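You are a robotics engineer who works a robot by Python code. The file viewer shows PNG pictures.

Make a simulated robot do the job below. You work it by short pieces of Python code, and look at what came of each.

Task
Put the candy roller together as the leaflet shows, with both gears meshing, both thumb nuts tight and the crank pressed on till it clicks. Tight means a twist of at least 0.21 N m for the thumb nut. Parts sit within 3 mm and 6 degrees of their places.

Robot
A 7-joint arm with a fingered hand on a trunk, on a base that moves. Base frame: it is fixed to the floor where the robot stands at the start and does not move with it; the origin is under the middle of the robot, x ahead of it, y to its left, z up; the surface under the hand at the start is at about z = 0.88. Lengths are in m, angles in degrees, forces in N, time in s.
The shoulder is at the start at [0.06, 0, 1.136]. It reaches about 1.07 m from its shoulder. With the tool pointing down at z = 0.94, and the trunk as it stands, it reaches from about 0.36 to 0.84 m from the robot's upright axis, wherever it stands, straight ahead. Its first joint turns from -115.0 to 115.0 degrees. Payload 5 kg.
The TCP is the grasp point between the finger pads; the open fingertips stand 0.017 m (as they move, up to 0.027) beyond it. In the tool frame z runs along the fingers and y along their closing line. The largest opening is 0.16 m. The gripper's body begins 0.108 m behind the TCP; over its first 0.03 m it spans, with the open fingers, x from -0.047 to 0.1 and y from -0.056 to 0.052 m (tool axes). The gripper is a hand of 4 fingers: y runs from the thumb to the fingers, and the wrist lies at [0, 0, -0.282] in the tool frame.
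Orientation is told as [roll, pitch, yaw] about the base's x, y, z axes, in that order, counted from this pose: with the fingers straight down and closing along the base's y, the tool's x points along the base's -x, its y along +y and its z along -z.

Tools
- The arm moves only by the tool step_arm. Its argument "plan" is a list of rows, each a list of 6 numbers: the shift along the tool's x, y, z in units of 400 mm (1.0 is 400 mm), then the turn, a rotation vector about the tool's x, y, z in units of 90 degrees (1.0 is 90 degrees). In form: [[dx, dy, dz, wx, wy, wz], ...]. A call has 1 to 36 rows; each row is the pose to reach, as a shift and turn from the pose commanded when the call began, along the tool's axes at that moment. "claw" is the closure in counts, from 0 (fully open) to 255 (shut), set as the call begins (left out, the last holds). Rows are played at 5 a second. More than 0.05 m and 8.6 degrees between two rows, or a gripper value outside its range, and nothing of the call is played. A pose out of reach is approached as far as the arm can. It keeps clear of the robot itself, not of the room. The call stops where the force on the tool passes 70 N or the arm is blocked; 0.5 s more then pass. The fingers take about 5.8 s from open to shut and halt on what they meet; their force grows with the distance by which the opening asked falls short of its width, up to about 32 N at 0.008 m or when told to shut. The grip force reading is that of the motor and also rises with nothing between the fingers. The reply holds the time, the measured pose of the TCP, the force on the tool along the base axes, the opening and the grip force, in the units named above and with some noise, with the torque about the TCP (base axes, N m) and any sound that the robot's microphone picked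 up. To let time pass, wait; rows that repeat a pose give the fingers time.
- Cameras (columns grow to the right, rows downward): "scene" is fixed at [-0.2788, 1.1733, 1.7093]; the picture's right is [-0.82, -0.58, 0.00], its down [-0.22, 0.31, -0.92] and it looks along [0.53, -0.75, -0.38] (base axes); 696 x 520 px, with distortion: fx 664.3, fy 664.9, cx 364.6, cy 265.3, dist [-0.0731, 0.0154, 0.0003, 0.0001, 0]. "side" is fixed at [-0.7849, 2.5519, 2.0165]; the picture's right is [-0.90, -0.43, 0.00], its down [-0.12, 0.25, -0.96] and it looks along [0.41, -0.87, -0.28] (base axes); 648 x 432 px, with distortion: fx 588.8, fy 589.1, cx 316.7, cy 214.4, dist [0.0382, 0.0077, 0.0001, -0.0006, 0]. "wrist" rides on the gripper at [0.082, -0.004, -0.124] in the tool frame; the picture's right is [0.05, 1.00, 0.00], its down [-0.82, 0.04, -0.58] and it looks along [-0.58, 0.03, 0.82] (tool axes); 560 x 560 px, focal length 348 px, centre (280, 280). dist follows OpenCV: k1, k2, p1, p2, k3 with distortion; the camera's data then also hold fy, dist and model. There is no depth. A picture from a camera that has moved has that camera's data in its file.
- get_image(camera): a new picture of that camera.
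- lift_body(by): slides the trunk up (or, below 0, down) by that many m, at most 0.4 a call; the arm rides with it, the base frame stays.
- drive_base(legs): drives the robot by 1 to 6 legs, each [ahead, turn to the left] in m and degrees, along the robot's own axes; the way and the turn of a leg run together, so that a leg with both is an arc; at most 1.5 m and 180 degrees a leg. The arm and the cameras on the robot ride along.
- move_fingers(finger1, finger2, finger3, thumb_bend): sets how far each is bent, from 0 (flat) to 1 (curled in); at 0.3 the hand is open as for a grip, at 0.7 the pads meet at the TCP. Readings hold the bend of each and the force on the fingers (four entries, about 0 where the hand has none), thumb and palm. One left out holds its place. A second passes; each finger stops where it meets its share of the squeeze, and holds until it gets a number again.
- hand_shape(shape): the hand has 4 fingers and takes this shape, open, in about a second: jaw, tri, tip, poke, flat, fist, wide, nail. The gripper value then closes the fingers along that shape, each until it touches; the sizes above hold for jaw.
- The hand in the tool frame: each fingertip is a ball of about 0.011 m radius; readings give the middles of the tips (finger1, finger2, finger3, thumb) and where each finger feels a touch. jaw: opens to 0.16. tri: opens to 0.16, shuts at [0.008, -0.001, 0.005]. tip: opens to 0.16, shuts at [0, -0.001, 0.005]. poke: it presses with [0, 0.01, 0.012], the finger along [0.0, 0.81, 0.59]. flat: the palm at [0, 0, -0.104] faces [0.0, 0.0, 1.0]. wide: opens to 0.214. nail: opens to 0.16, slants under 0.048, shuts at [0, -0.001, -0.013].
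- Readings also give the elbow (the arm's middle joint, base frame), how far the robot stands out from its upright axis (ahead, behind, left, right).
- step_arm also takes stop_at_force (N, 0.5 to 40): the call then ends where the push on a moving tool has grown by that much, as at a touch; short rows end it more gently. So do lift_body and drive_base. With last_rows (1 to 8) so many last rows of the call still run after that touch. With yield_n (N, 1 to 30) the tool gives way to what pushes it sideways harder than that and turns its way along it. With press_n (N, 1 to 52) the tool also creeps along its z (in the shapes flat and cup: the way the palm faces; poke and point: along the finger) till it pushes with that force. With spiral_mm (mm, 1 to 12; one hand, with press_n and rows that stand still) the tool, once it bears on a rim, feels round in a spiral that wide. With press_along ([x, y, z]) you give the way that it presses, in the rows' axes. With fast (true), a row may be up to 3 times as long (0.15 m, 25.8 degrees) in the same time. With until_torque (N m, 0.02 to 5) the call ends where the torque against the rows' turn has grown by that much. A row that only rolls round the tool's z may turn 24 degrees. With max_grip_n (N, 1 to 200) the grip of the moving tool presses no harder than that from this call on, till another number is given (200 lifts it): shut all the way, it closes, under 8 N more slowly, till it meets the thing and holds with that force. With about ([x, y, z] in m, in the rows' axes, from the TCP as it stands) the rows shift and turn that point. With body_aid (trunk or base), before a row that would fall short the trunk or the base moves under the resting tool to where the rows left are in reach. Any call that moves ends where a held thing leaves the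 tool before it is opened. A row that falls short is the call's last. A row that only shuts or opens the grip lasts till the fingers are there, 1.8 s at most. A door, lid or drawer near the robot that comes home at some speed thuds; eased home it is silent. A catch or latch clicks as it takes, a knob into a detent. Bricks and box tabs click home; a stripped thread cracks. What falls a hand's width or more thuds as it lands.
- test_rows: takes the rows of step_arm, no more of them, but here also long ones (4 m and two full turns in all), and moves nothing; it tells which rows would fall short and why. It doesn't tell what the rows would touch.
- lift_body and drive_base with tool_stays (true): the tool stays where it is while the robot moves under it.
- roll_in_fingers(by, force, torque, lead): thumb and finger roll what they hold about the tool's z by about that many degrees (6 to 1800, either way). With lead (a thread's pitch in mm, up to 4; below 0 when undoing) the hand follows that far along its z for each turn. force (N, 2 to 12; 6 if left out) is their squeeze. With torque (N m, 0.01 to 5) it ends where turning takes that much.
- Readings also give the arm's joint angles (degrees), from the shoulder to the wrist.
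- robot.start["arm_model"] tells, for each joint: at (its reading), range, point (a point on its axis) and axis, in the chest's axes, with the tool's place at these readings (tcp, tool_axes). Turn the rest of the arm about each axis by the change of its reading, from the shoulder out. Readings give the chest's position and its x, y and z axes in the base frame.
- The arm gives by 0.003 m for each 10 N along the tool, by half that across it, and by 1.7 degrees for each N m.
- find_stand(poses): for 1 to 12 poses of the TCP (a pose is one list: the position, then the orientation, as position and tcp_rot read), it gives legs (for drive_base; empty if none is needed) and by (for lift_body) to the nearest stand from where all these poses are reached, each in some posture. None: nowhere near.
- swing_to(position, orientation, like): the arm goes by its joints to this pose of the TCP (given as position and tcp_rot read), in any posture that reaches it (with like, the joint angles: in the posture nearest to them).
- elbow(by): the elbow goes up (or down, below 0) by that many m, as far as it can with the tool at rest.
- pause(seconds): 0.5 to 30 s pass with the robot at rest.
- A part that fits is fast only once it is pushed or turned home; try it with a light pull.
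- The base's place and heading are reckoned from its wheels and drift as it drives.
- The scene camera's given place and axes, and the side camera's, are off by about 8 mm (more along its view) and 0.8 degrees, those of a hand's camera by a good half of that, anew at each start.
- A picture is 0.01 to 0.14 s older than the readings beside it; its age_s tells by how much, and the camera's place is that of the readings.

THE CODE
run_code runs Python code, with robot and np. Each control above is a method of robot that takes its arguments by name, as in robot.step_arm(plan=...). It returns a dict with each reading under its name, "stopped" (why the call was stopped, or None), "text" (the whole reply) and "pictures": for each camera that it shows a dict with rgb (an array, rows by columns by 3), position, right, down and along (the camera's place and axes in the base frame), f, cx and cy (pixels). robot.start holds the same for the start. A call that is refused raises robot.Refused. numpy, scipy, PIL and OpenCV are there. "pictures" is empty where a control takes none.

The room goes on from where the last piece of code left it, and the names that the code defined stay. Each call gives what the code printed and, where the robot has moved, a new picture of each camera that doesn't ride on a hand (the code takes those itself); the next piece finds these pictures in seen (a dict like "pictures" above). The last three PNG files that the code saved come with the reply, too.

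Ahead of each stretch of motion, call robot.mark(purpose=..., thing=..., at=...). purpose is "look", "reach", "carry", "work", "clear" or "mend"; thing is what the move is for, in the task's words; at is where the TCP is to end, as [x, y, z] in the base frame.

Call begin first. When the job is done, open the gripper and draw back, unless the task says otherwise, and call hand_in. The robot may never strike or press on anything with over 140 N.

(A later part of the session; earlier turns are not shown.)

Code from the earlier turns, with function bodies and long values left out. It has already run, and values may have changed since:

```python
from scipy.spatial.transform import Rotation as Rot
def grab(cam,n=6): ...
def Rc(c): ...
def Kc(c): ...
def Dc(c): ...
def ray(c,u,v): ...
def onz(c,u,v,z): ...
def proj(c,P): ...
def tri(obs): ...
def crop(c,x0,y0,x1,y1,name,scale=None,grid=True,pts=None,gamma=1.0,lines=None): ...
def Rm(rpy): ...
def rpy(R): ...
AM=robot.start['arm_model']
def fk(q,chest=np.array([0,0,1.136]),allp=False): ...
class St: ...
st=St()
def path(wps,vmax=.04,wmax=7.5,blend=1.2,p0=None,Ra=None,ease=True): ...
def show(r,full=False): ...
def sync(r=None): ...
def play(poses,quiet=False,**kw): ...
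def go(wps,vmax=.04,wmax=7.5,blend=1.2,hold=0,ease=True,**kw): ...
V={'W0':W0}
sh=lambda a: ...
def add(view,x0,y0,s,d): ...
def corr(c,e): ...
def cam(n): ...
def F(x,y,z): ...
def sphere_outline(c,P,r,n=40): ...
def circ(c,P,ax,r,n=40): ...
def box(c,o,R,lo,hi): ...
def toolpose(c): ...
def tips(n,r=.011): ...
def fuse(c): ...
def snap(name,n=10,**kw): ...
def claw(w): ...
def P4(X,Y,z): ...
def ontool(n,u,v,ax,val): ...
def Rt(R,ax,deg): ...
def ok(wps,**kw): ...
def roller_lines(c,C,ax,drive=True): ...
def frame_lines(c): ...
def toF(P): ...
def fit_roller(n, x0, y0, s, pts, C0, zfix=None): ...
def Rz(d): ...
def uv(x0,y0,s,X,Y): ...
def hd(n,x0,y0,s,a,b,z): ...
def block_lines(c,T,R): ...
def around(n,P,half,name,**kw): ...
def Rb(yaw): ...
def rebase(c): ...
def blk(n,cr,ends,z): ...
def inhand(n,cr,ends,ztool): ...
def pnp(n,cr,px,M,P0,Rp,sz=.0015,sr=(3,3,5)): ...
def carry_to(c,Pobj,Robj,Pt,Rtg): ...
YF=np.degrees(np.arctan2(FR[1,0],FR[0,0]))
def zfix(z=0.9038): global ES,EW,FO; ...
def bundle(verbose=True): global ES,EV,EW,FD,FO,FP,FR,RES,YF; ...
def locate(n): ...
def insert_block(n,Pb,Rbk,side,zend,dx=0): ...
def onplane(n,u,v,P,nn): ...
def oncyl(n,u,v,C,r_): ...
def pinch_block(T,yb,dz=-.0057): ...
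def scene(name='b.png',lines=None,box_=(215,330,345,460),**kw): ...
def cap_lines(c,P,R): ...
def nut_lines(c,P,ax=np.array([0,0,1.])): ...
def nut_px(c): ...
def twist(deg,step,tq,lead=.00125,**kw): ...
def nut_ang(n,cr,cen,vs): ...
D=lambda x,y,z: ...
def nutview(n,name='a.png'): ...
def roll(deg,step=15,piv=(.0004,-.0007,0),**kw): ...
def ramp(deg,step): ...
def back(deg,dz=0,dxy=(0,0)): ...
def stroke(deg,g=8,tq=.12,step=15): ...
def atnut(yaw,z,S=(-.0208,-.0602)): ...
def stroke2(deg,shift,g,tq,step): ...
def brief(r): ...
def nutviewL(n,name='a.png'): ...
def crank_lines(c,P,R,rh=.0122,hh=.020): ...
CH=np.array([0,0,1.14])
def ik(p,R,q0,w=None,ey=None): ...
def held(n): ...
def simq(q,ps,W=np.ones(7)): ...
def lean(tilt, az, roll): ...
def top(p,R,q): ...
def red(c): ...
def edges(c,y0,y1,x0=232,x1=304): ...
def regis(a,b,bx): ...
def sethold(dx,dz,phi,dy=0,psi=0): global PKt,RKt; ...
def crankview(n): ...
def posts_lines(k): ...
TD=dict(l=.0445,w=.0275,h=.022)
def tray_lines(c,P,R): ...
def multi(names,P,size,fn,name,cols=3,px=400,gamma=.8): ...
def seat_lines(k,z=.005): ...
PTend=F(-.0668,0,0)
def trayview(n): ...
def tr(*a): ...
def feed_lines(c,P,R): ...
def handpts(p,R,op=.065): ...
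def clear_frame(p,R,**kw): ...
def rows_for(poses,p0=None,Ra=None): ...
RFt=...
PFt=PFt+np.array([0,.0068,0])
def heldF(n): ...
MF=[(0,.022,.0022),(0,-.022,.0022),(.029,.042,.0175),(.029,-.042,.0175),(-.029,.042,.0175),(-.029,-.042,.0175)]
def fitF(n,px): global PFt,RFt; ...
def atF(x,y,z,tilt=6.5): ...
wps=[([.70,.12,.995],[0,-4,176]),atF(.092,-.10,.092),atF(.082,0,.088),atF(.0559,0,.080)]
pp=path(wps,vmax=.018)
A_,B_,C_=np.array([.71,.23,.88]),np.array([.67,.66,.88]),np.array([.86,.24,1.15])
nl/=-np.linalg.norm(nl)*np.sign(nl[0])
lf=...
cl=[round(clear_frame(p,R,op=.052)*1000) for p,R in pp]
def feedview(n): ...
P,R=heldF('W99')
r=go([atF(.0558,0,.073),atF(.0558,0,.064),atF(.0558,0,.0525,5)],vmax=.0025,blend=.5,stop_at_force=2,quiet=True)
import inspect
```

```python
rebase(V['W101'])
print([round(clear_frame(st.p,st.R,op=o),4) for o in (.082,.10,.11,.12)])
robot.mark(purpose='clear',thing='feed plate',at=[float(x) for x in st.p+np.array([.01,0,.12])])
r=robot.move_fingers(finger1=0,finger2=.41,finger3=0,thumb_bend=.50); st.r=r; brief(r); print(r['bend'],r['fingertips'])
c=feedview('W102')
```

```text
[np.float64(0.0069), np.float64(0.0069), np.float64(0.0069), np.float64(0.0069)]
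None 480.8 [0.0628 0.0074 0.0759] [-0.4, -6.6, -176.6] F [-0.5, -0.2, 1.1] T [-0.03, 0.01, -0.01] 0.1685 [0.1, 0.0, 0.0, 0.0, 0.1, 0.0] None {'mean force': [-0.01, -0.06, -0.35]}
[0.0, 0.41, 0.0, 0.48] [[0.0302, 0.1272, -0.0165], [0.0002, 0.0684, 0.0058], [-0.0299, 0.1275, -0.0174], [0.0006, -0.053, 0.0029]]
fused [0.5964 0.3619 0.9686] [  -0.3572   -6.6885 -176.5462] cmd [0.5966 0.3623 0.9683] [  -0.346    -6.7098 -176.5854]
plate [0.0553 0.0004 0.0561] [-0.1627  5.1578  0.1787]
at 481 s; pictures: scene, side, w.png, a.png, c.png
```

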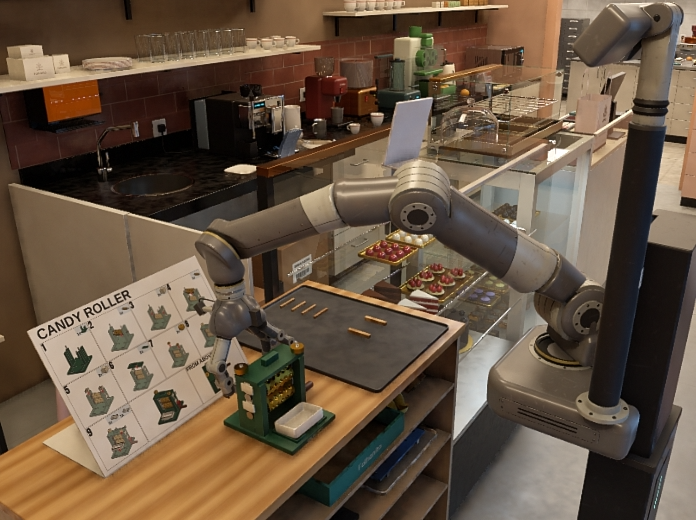

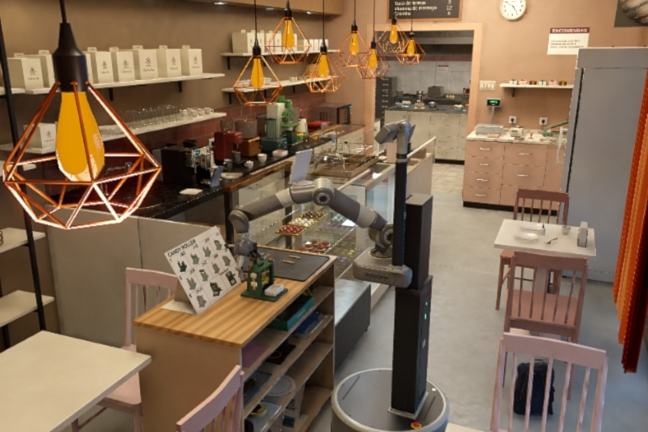

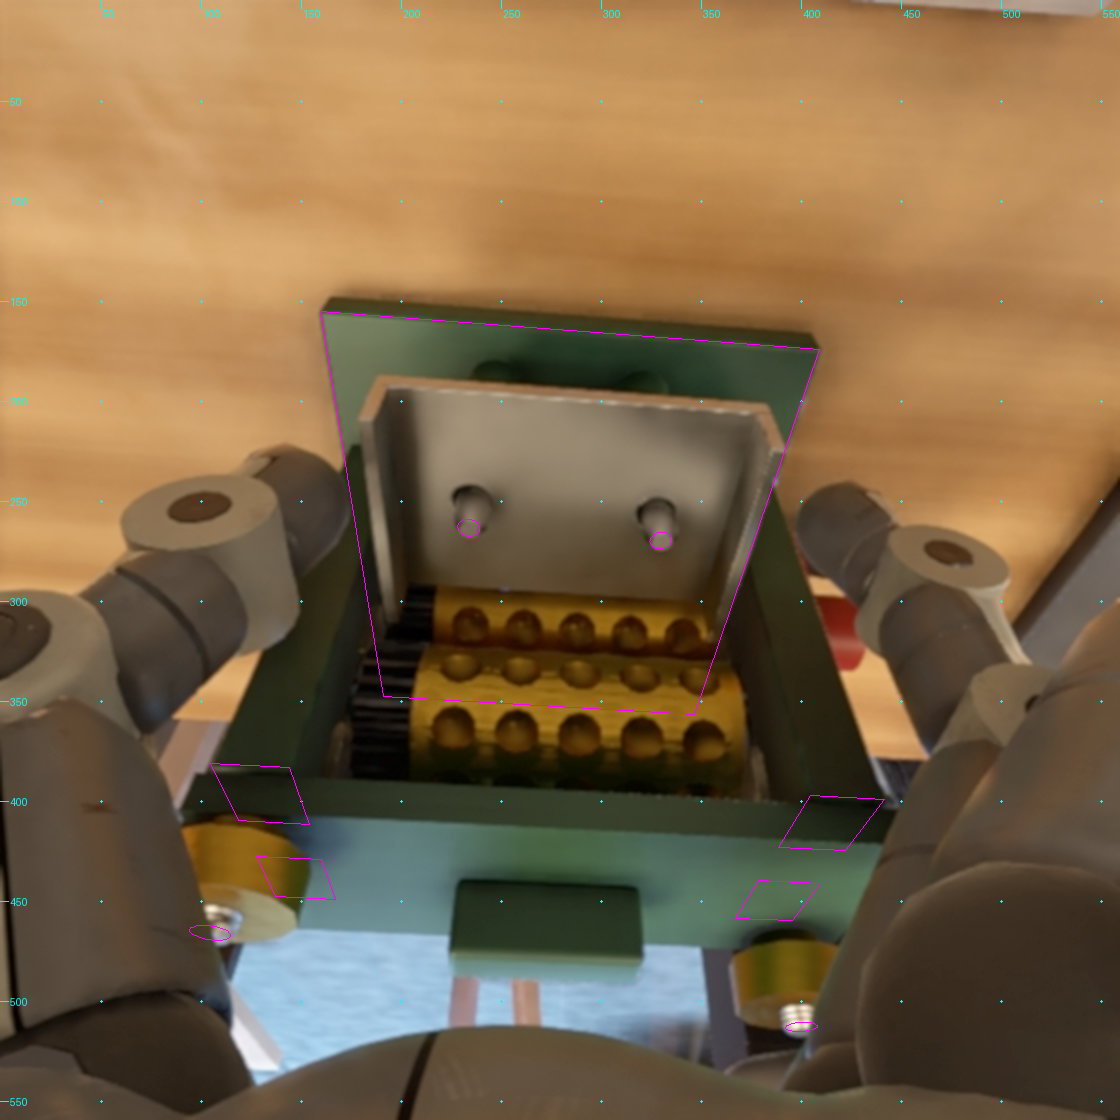

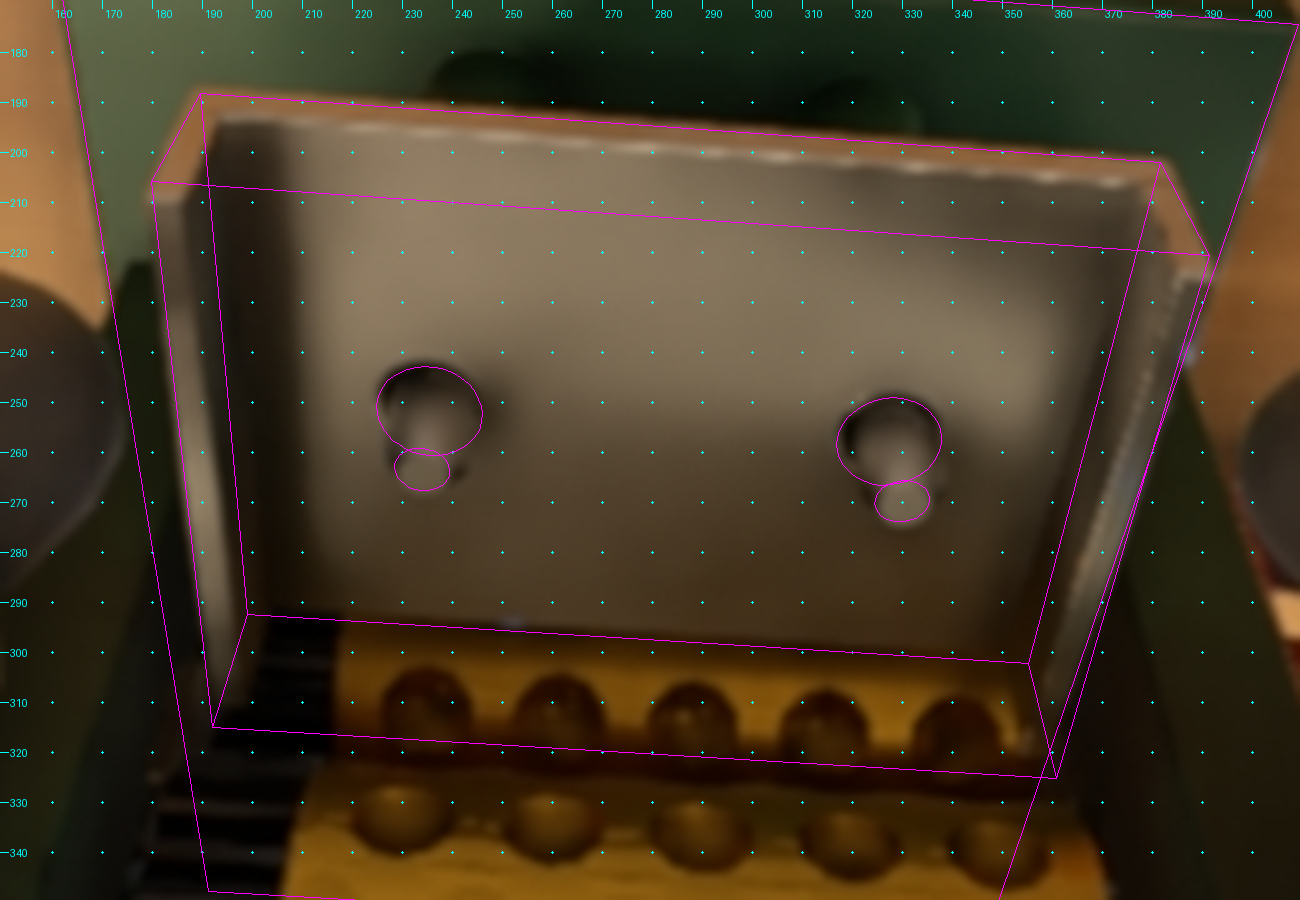

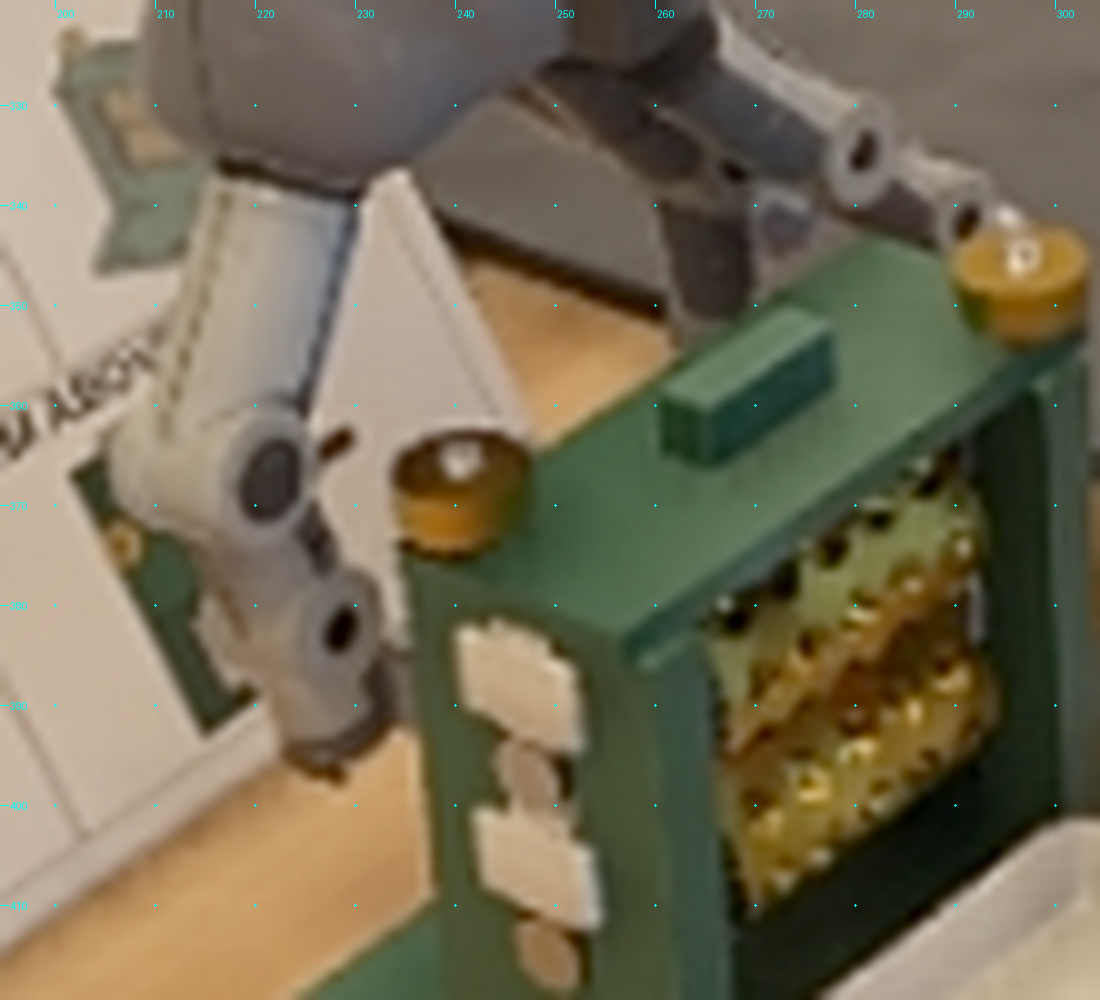

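```python
k=cam('W102');c=V['W102']
crop(c,150,170,410,350,'a.png',scale=5,lines=feed_lines(k,F(.0555,.0007,.0555),Rz(YF)),gamma=.7)
s=scene('c.png',box_=(245,370,355,460),lines=lambda s:tray_lines(s,PTend,Rz(YF))+seat_lines(s,.0062))
crop(s,245,370,355,460,'b.png',gamma=.7)
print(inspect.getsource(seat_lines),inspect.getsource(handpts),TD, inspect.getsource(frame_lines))
```

```text
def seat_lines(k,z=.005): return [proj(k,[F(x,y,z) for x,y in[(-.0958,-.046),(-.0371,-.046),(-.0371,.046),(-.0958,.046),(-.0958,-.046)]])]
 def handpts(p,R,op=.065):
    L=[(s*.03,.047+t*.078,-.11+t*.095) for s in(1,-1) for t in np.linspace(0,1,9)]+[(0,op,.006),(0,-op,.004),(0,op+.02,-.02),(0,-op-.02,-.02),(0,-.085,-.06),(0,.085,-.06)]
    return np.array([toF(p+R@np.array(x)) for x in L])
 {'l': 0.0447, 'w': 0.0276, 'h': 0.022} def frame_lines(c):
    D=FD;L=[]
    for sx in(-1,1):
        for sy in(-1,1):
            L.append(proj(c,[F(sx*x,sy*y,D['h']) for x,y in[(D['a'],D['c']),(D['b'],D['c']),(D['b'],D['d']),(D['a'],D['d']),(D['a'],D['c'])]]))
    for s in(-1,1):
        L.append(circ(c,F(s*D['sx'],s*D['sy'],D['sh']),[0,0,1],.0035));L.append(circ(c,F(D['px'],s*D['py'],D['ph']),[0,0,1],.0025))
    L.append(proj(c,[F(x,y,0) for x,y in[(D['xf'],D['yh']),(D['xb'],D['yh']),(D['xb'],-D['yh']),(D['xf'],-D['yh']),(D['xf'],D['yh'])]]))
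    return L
at 481 s; pictures: a.png, c.png, b.png
```

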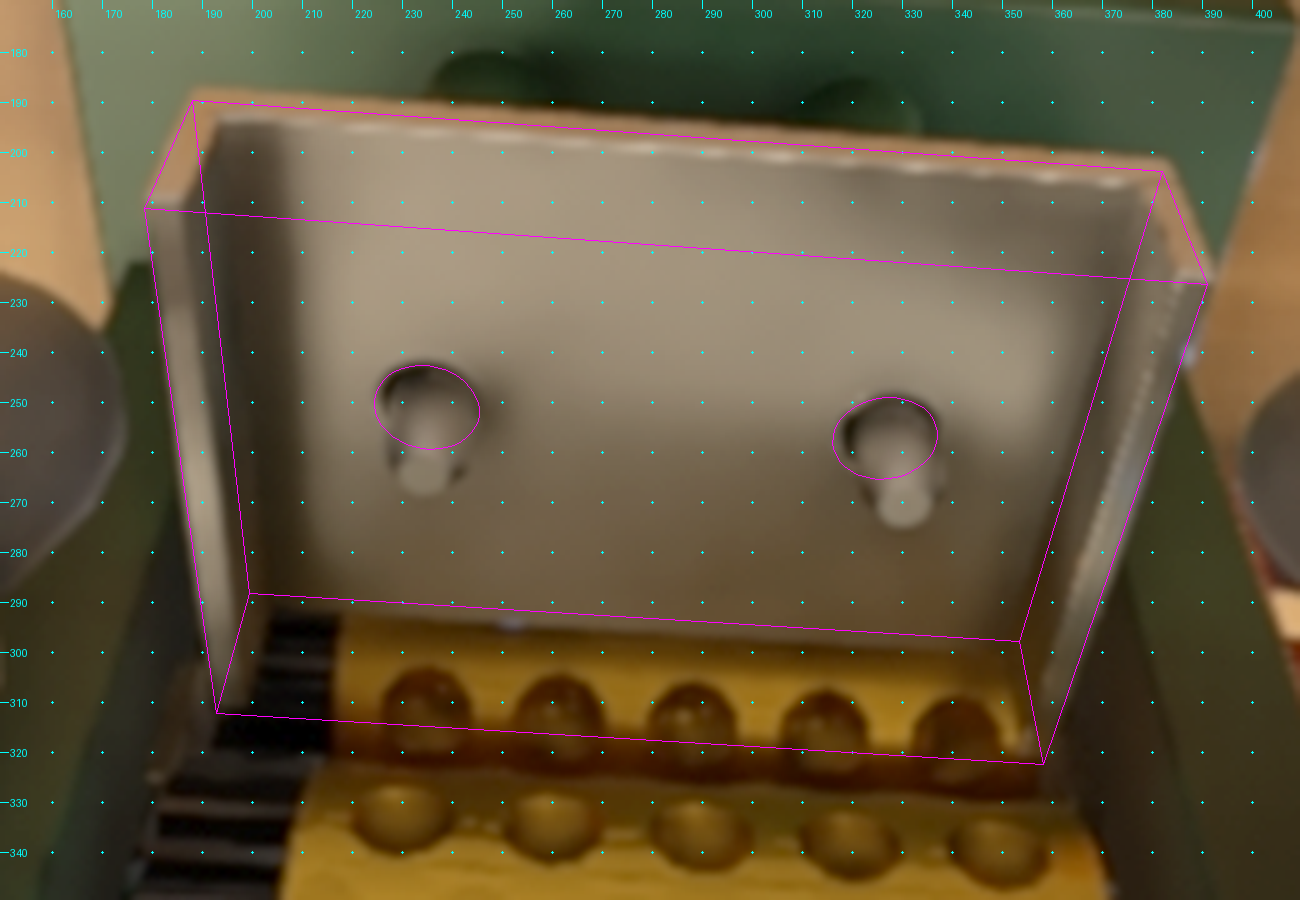

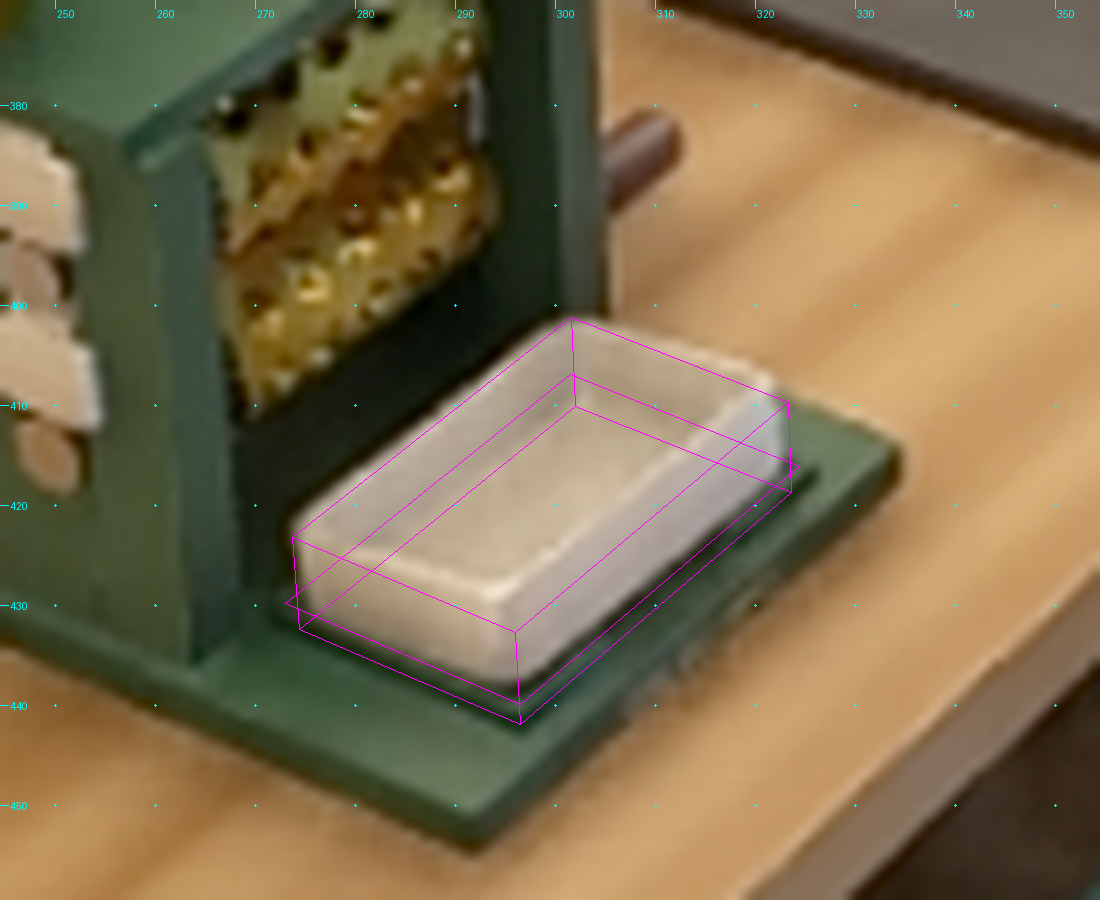

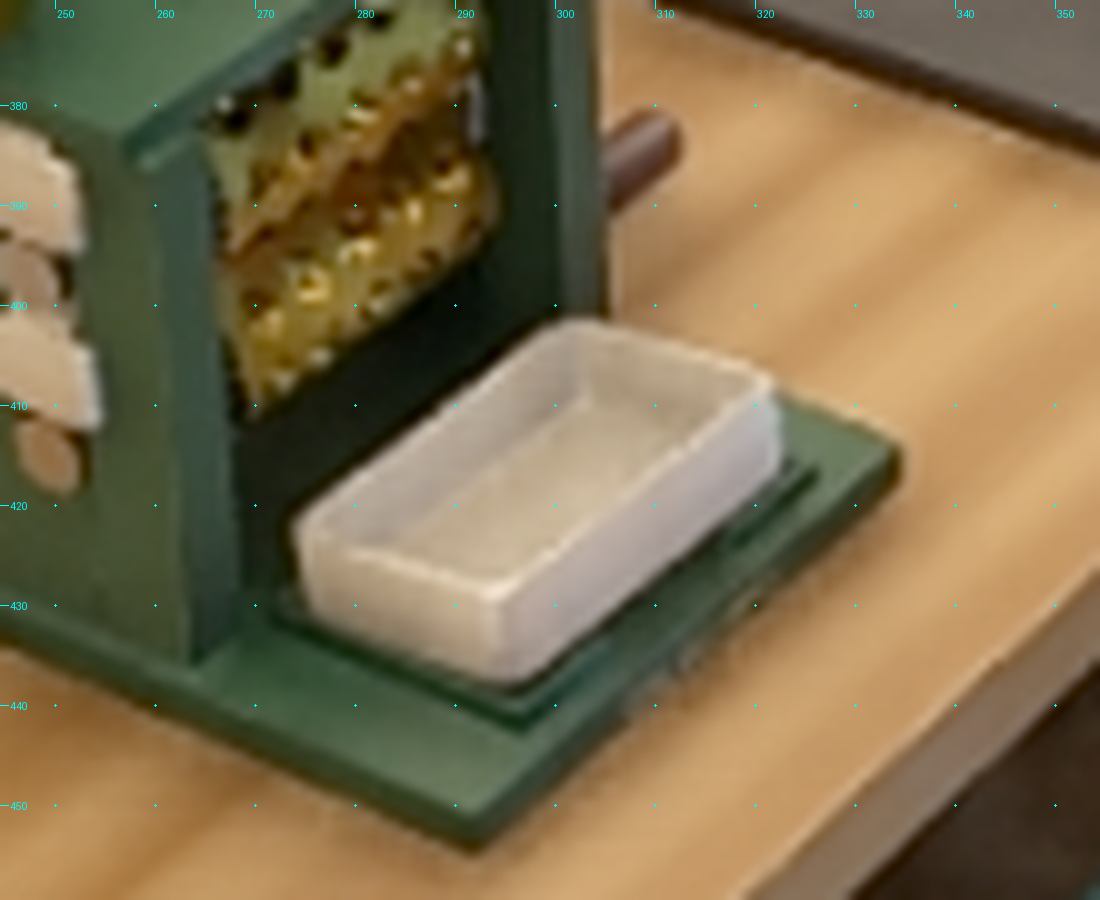

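```python
rebase(V['W102'])
Rn=Rm([0,25,YF-180])
wp1=[(F(.070,.007,.12),st.R),(F(.066,.006,.188),Rm([0,-2,YF-180]))]
ps1=path(wp1,vmax=.03)
wp2=[(F(-.075,.002,.19),Rm([0,16,YF-180])),(F(-.128,0,.11),Rn),(F(-.122,0,.045),Rn)]
ps2=path(wp2,vmax=.035,p0=ps1[-1][0],Ra=ps1[-1][1])
qs=simq(st.r['joint angles'],ps1+ps2)
for (p,R),q in zip(ps1+ps2,qs):
    print(toF(p),np.round(rpy(R),1),np.round(q),np.round(fk(q,CH,True)[2][3],2),round(clear_frame(p,R,op=.065),4),round(clear_frame(p,R,op=.025),4), toF(p+R@np.array([.1,0,-.108])))
print(robot.test_rows(plan=rows_for(ps1+ps2))['text'][:300])
print([ (j['range']) for j in AM['joints']] if 'joints' in AM else AM.keys())
```

```text
[0.0643 0.007  0.0845] [  -0.4   -6.7 -176.5] [-49.  48. -29.  70.  -0.  88.  79.] [0.28 0.22 1.37] 0.0114 0.0114 [0.1761 0.0083 0.1802]
[0.0674 0.007  0.1071] [  -0.3   -6.5 -176.6] [-49.  47. -30.  68.  -2.  91.  79.] [0.28 0.22 1.38] 0.0209 0.0209 [0.179  0.0082 0.2031]
[0.0687 0.0068 0.132 ] [  -0.3   -5.7 -176.8] [-49.  46. -30.  67.  -4.  94.  78.] [0.27 0.21 1.38] 0.0194 0.0229 [0.1789 0.0078 0.2296]
[0.0678 0.0065 0.1569] [  -0.2   -4.1 -177.1] [-50.  44. -31.  67.  -5.  94.  79.] [0.26 0.21 1.4 ] 0.0209 0.0241 [0.1753 0.007  0.2574]
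[0.0665 0.0061 0.1797] [  -0.    -2.6 -177.4] [-51.  42. -32.  67.  -6.  95.  80.] [0.25 0.21 1.41] 0.0329 0.0353 [0.1712 0.0063 0.2831]
[0.066 0.006 0.188] [   0.    -2.  -177.6] [-52.  41. -32.  67.  -7.  95.  80.] [0.25 0.21 1.41] 0.0391 0.0412 [0.1697 0.006  0.2924]
[0.0554 0.0057 0.1882] [   0.    -0.6 -177.6] [-54.  39. -33.  71.  -6.  91.  82.] [0.23 0.2  1.42] 0.0338 0.0363 [0.1566 0.0057 0.295 ]
[0.0262 0.0049 0.1886] [   0.     3.1 -177.6] [-60.  32. -35.  82.  -6.  82.  88.] [0.2  0.19 1.45] 0.0296 0.0325 [0.1203 0.0049 0.3018]
[-0.0055  0.004   0.189 ] [   0.     7.1 -177.6] [-67.  26. -37.  91.  -6.  72.  95.] [0.16 0.18 1.47] 0.0281 0.0321 [0.0803 0.004  0.3086]
[-0.0373  0.0031  0.1892] [   0.    11.2 -177.6] [-75.  21. -40. 100.  -9.  64. 104.] [0.13 0.15 1.49] 0.0283 0.0348 [0.0399 0.0031 0.3146]
[-0.0666  0.0022  0.185 ] [   0.    15.1 -177.6] [-83.  16. -42. 107. -14.  57. 114.] [0.1  0.13 1.5 ] 0.0348 0.0401 [0.002  0.0022 0.3153]
[-0.0889  0.0015  0.1674] [   0.    18.4 -177.6] [-89.  14. -44. 114. -18.  50. 124.] [0.09 0.12 1.51] 0.0426 0.047 [-0.0281  0.0015  0.3014]
[-0.1067  0.0008  0.1418] [   0.    21.4 -177.6] [-94.  13. -45. 119. -21.  43. 134.] [0.08 0.12 1.51] 0.0565 0.0599 [-0.053   0.0008  0.2788]
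[-0.1209  0.0002  0.1143] [   0.    23.9 -177.6] [-97.  15. -47. 124. -24.  36. 143.] [0.07 0.13 1.51] 0.0681 0.0681 [-0.0732  0.0002  0.2535]
[-0.1249  0.      0.0844] [   0.    24.9 -177.6] [-97.  19. -46. 126. -22.  30. 147.] [0.07 0.15 1.5 ] 0.0717 0.0717 [-0.0797  0.      0.2245]
[-0.123   0.      0.0555] [   0.    25.  -177.6] [-95.  22. -44. 127. -19.  25. 148.] [0.07 0.18 1.49] 0.072 0.072 [-0.078   0.      0.1957]
[-0.122  0.     0.045] [   0.    25.  -177.6] [-94.  24. -43. 127. -17.  23. 148.] [0.07 0.18 1.48] 0.0727 0.0727 [-0.077   0.      0.1851]
every row is in reach
fingertips at the last pose, as now bent (base frame): [[0.438, 0.221, 0.964], [0.418, 0.278, 0.93], [0.383, 0.218, 0.938], [0.412, 0.4, 0.932]]
dict_keys(['at', 'range', 'point', 'axis', 'slides', 'tcp', 'tool_axes'])
at 481 s; pictures: scene, side
```

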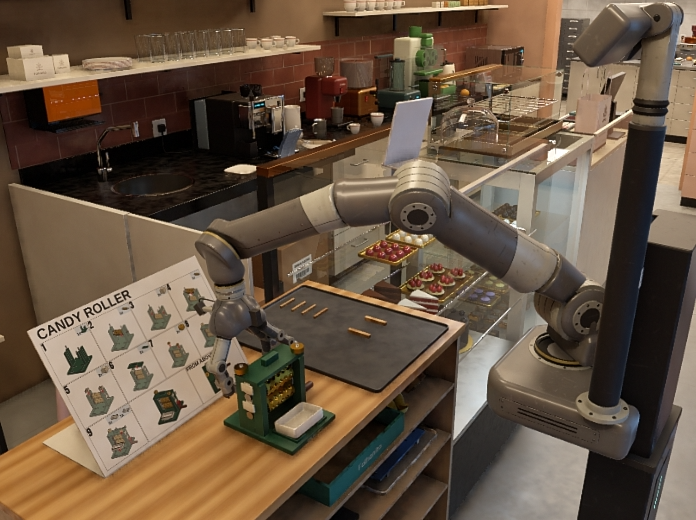

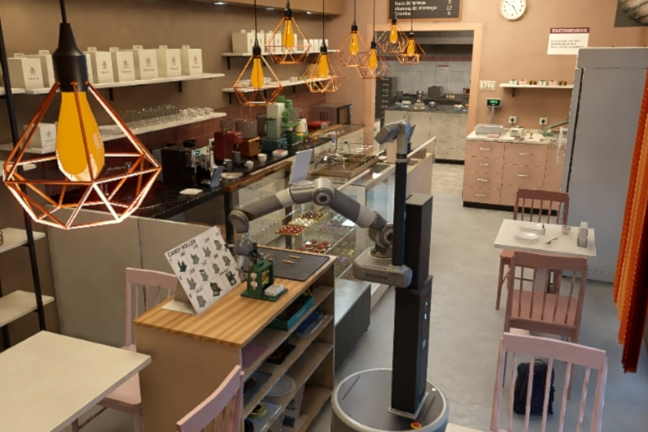

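```python
print(AM['range'])
sc=corr(seen['scene'],ES); sd=seen['side']
try:
    print(tri(sc,(603,408),sd,(399,266)), tri(sc,(652,110),sd,(402,156)))
except Exception as e: print(e)
Rn=Rm([0,17,YF-180])
wp2=[(F(-.07,.002,.188),Rm([0,9,YF-180])),(F(-.118,0,.11),Rm([0,14,YF-180])),(F(-.118,0,.045),Rn)]
ps2=path(wp2,vmax=.035,p0=ps1[-1][0],Ra=ps1[-1][1])
qs=simq(st.r['joint angles'],ps1+ps2)
for (p,R),q in list(zip(ps1+ps2,qs))[6:]:
    print(toF(p),np.round(rpy(R),1),np.round(q),np.round(fk(q,CH,True)[2][3],2),round(clear_frame(p,R,op=.065),4),round(clear_frame(p,R,op=.025),4), toF(p+R@np.array([.1,0,-.108])))
```

```text
[[-112.0, 112.0], [-18.0, 155.0], [-147.0, 147.0], [2.0, 147.0], [-164.0, 164.0], [-164.0, 164.0], [-172.0, 172.0]]
tri() takes 1 positional argument but 4 were given
[0.0546 0.0057 0.188 ] [   0.    -1.1 -177.6] [-54.  39. -33.  71.  -6.  92.  82.] [0.24 0.2  1.42] 0.0333 0.0358 [0.1566 0.0057 0.2941]
[0.023  0.0047 0.188 ] [   0.     1.5 -177.6] [-59.  33. -35.  81.  -6.  84.  87.] [0.2  0.19 1.45] 0.029 0.032 [0.1202 0.0047 0.2985]
[-0.0114  0.0037  0.188 ] [   0.     4.3 -177.6] [-66.  27. -36.  90.  -6.  76.  93.] [0.17 0.18 1.47] 0.027 0.0313 [0.0803 0.0037 0.3031]
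[-0.0452  0.0027  0.1869] [   0.     7.  -177.6] [-72.  22. -38.  98.  -8.  70. 100.] [0.14 0.16 1.49] 0.0271 0.0336 [0.0409 0.0027 0.3063]
[-0.0734  0.0018  0.1756] [   0.     9.5 -177.6] [-78.  18. -39. 105. -10.  63. 107.] [0.12 0.14 1.5 ] 0.0336 0.0389 [0.0075 0.0018 0.2986]
[-0.0933  0.001   0.1498] [   0.    11.4 -177.6] [-82.  17. -40. 111. -10.  55. 114.] [0.11 0.14 1.5 ] 0.0442 0.0483 [-0.0167  0.001   0.2755]
[-0.1096  0.0004  0.1201] [   0.    13.3 -177.6] [-84.  17. -40. 116. -10.  48. 120.] [0.1  0.14 1.5 ] 0.0536 0.0536 [-0.0371  0.0004  0.2482]
[-0.1172  0.      0.0878] [   0.    15.  -177.6] [-85.  19. -40. 120.  -8.  40. 124.] [0.1  0.15 1.5 ] 0.0568 0.0568 [-0.0485  0.      0.218 ]
[-0.118   0.      0.0564] [   0.    16.5 -177.6] [-85.  22. -39. 122.  -5.  34. 126.] [0.1  0.17 1.49] 0.0592 0.0592 [-0.0527  0.      0.1883]
[-0.118 -0.     0.045] [   0.    17.  -177.6] [-85.  24. -38. 123.  -4.  31. 127.] [0.1  0.18 1.48] 0.0609 0.0609 [-0.0539 -0.      0.1775]
at 481 s; pictures: none, as the robot has not moved
```

```python
print(tri([(sc,603,408),(sd,399,266)]), tri([(sc,652,110),(sd,402,156)]), tri([(sc,590,48),(sd,380,137)]))
```

```text
(array([-0.079 ,  0.2422,  1.0903]), [array([-0.4,  0.1]), array([ 0.1, -0. ])]) (array([-0.0851,  0.278 ,  1.5707]), [array([-1. , -6.3]), array([0.5, 1.9])]) (array([0.0365, 0.1877, 1.6303]), [array([-5.6, -3.5]), array([1.9, 1.1])])
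at 481 s; pictures: none, as the robot has not moved
```

```python
crop(sc,556,0,696,140,'a.png');crop(sd,360,105,430,175,'b.png');crop(sc,360,140,500,260,'c.png')
```

```text
at 481 s; pictures: a.png, b.png, c.png
```

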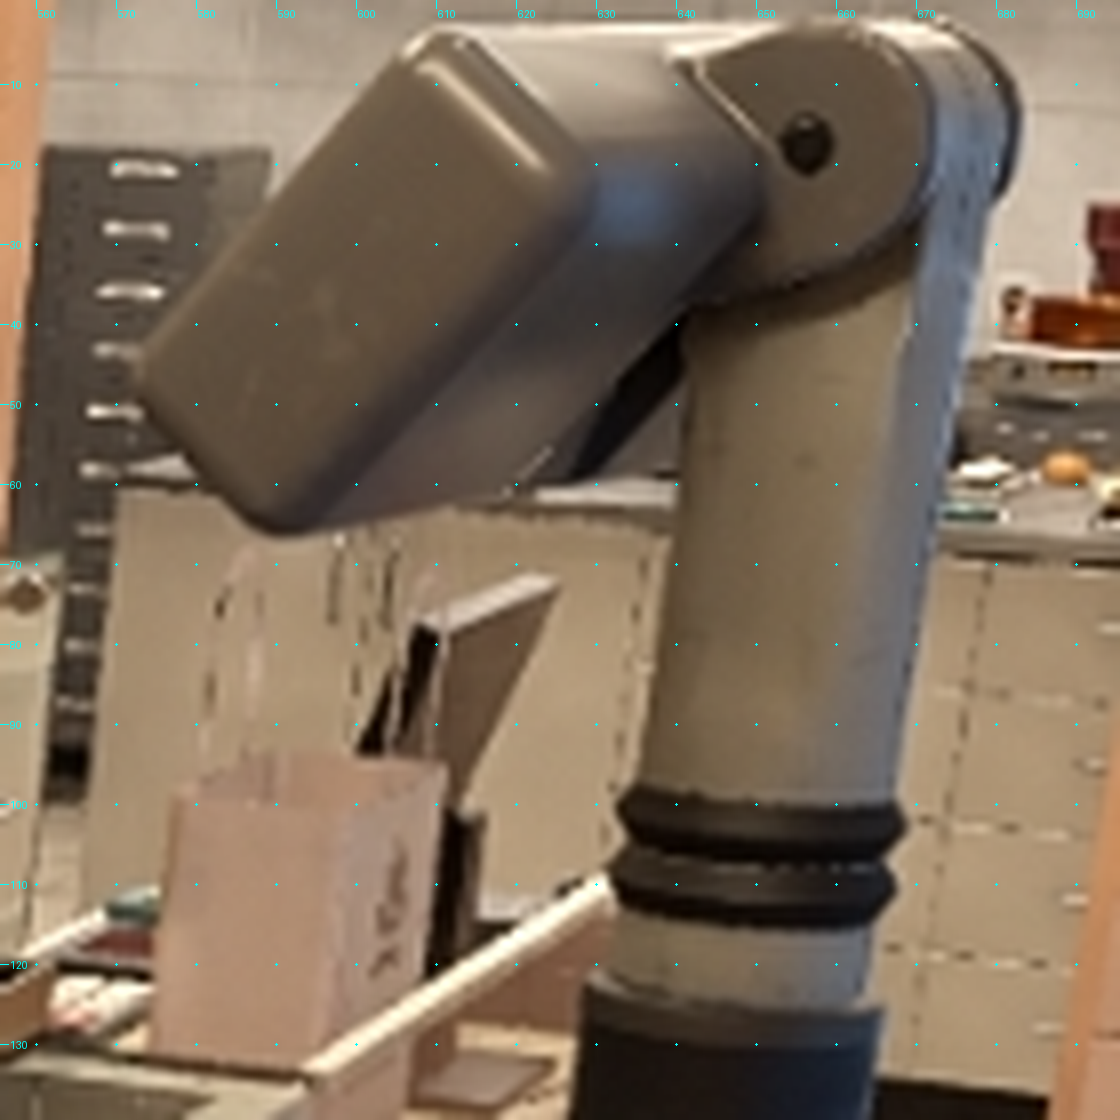

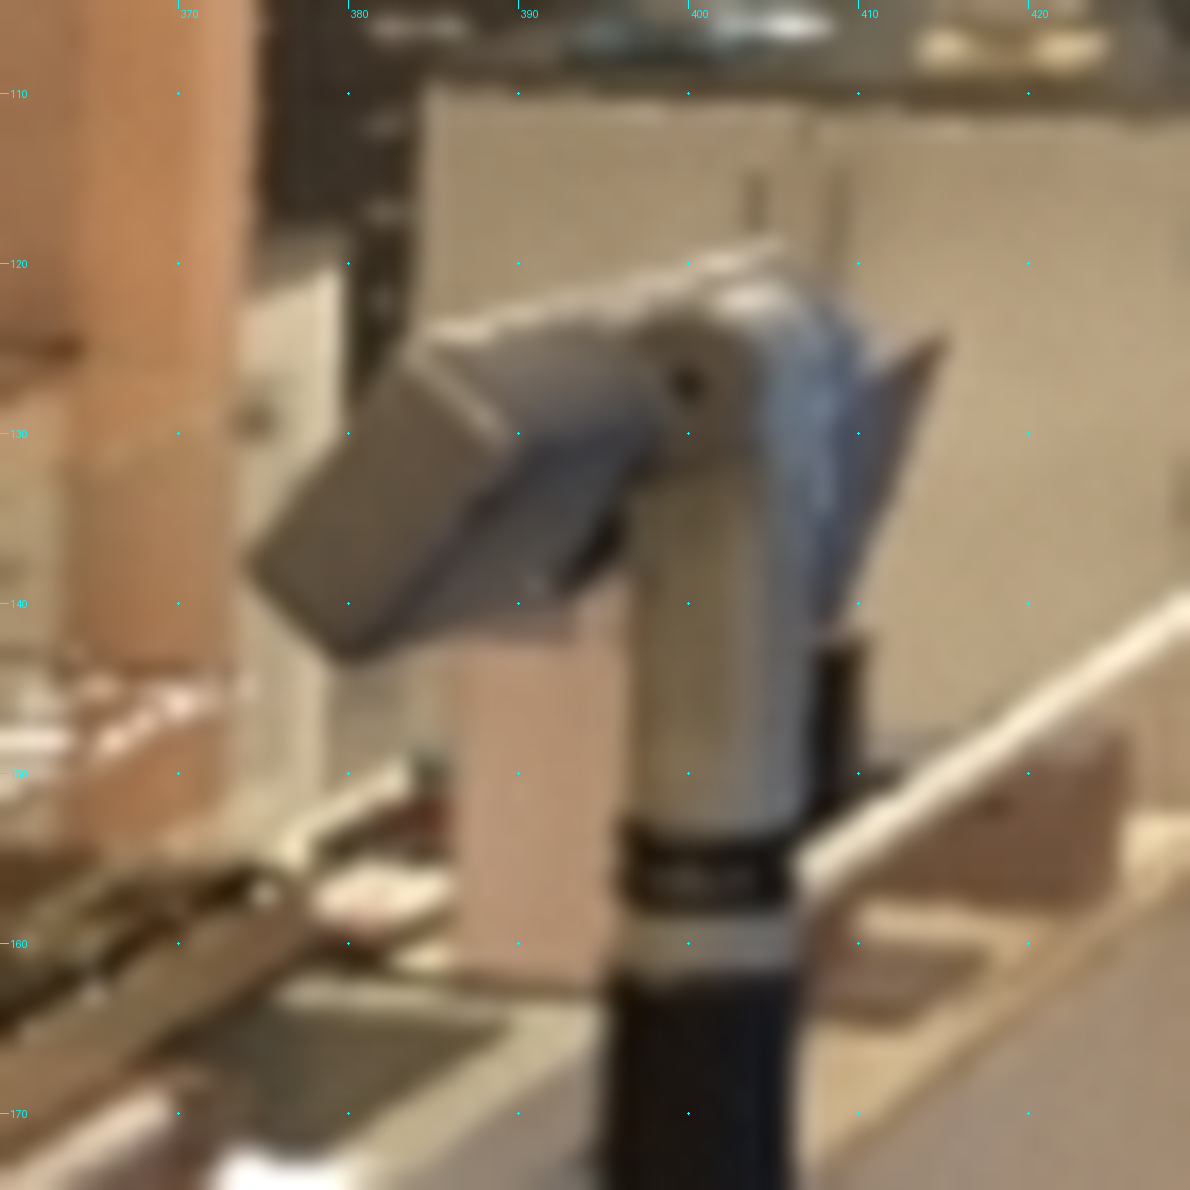

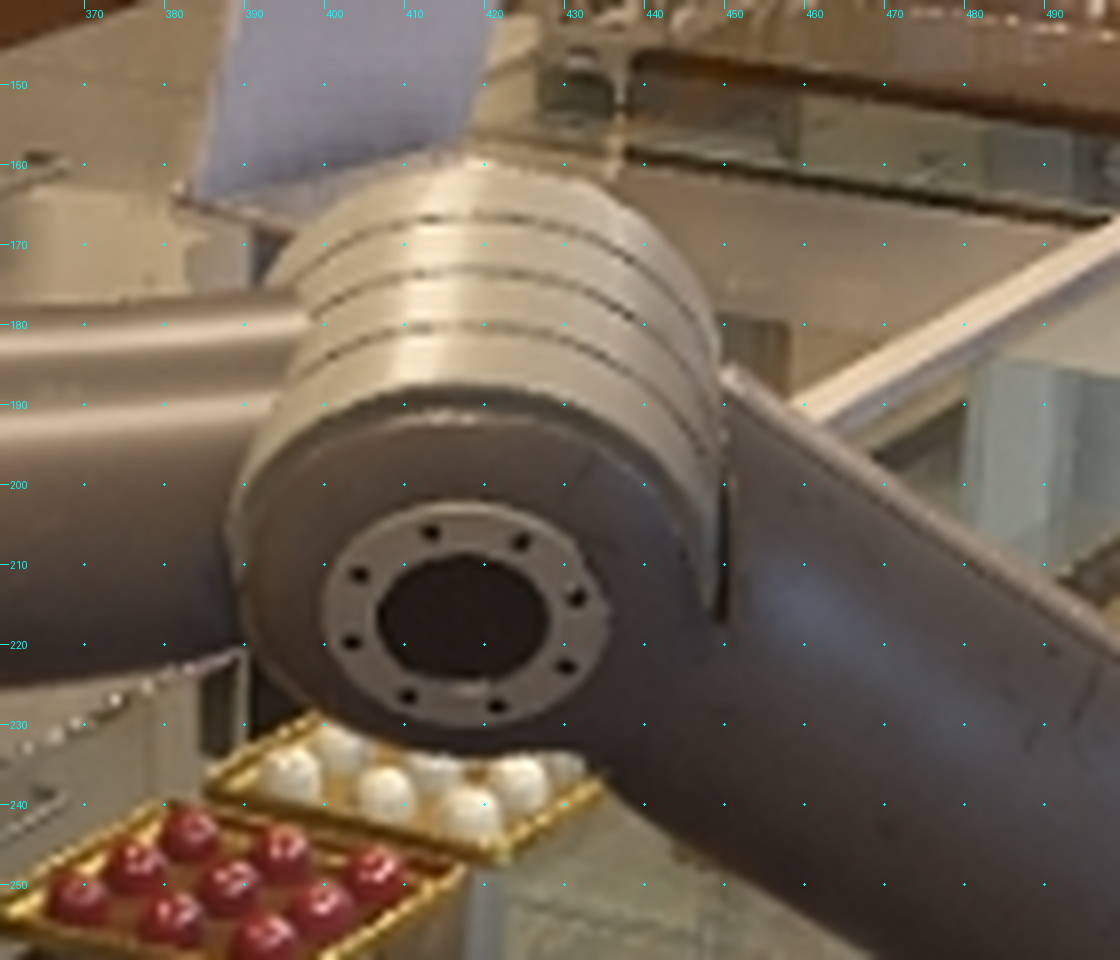

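```python
print(tri([(sc,591,66),(sd,380,143.5)]))
robot.mark(purpose='clear',thing='feed plate',at=[float(x) for x in ps1[-1][0]])
r=play(ps1,quiet=True); brief(r)
if not r['stopped']:
    robot.mark(purpose='mend',thing='tray',at=[float(x) for x in F(-.108,0,.025)])
    r=play(ps2,quiet=True,claw=claw(.03)); brief(r); print(r['shape'],r['bend'],r['fingertips'],r['elbow'],r['joint angles'])
c=snap('W103');k=cam('W103')
crop(c,0,0,560,560,'w.png',scale=2,lines=frame_lines(k)+seat_lines(k,.0062),gamma=.8)
s=scene('c.png',box_=(235,330,375,460),lines=lambda s:tray_lines(s,PTend,Rz(YF)))
```

```text
(array([0.0081, 0.267 , 1.6152]), [array([-5.7, -4.8]), array([1.9, 1.5])])
None 482.5 [0.0667 0.0062 0.1878] [-0.1, -1.8, -177.6] F [-0.8, 0.5, -0.8] T [0.05, -0.03, 0.03] 0.1681 [0.1, 0.1, 0.1, 0.1, 0.1, 0.0] None {}
None 485.0 [-0.1173 -0.0002  0.0437] [-0.2, 17.2, -177.7] F [-0.4, -0.2, 0.4] T [0.02, -0.04, 0.06] 0.0311 [0.0, 0.0, 0.0, 0.0, 0.0, 0.0] None {}
tip [0.03, 0.63, 0.02, 0.62] [[0.0295, 0.1221, -0.012], [0.0001, 0.025, 0.0059], [-0.03, 0.1239, -0.0152], [0.0003, -0.0278, 0.0034]] [0.1033, 0.1802, 1.4806] [-83.5, 23.2, -36.4, 122.8, -5.7, 30.6, 128.8]
fused [0.4162 0.3468 0.9366] [  -0.1697   17.1478 -177.6293] cmd [0.4159 0.3472 0.9372] [   0.       17.     -177.5538]
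at 485 s; pictures: scene, side, w.png, c.png
```

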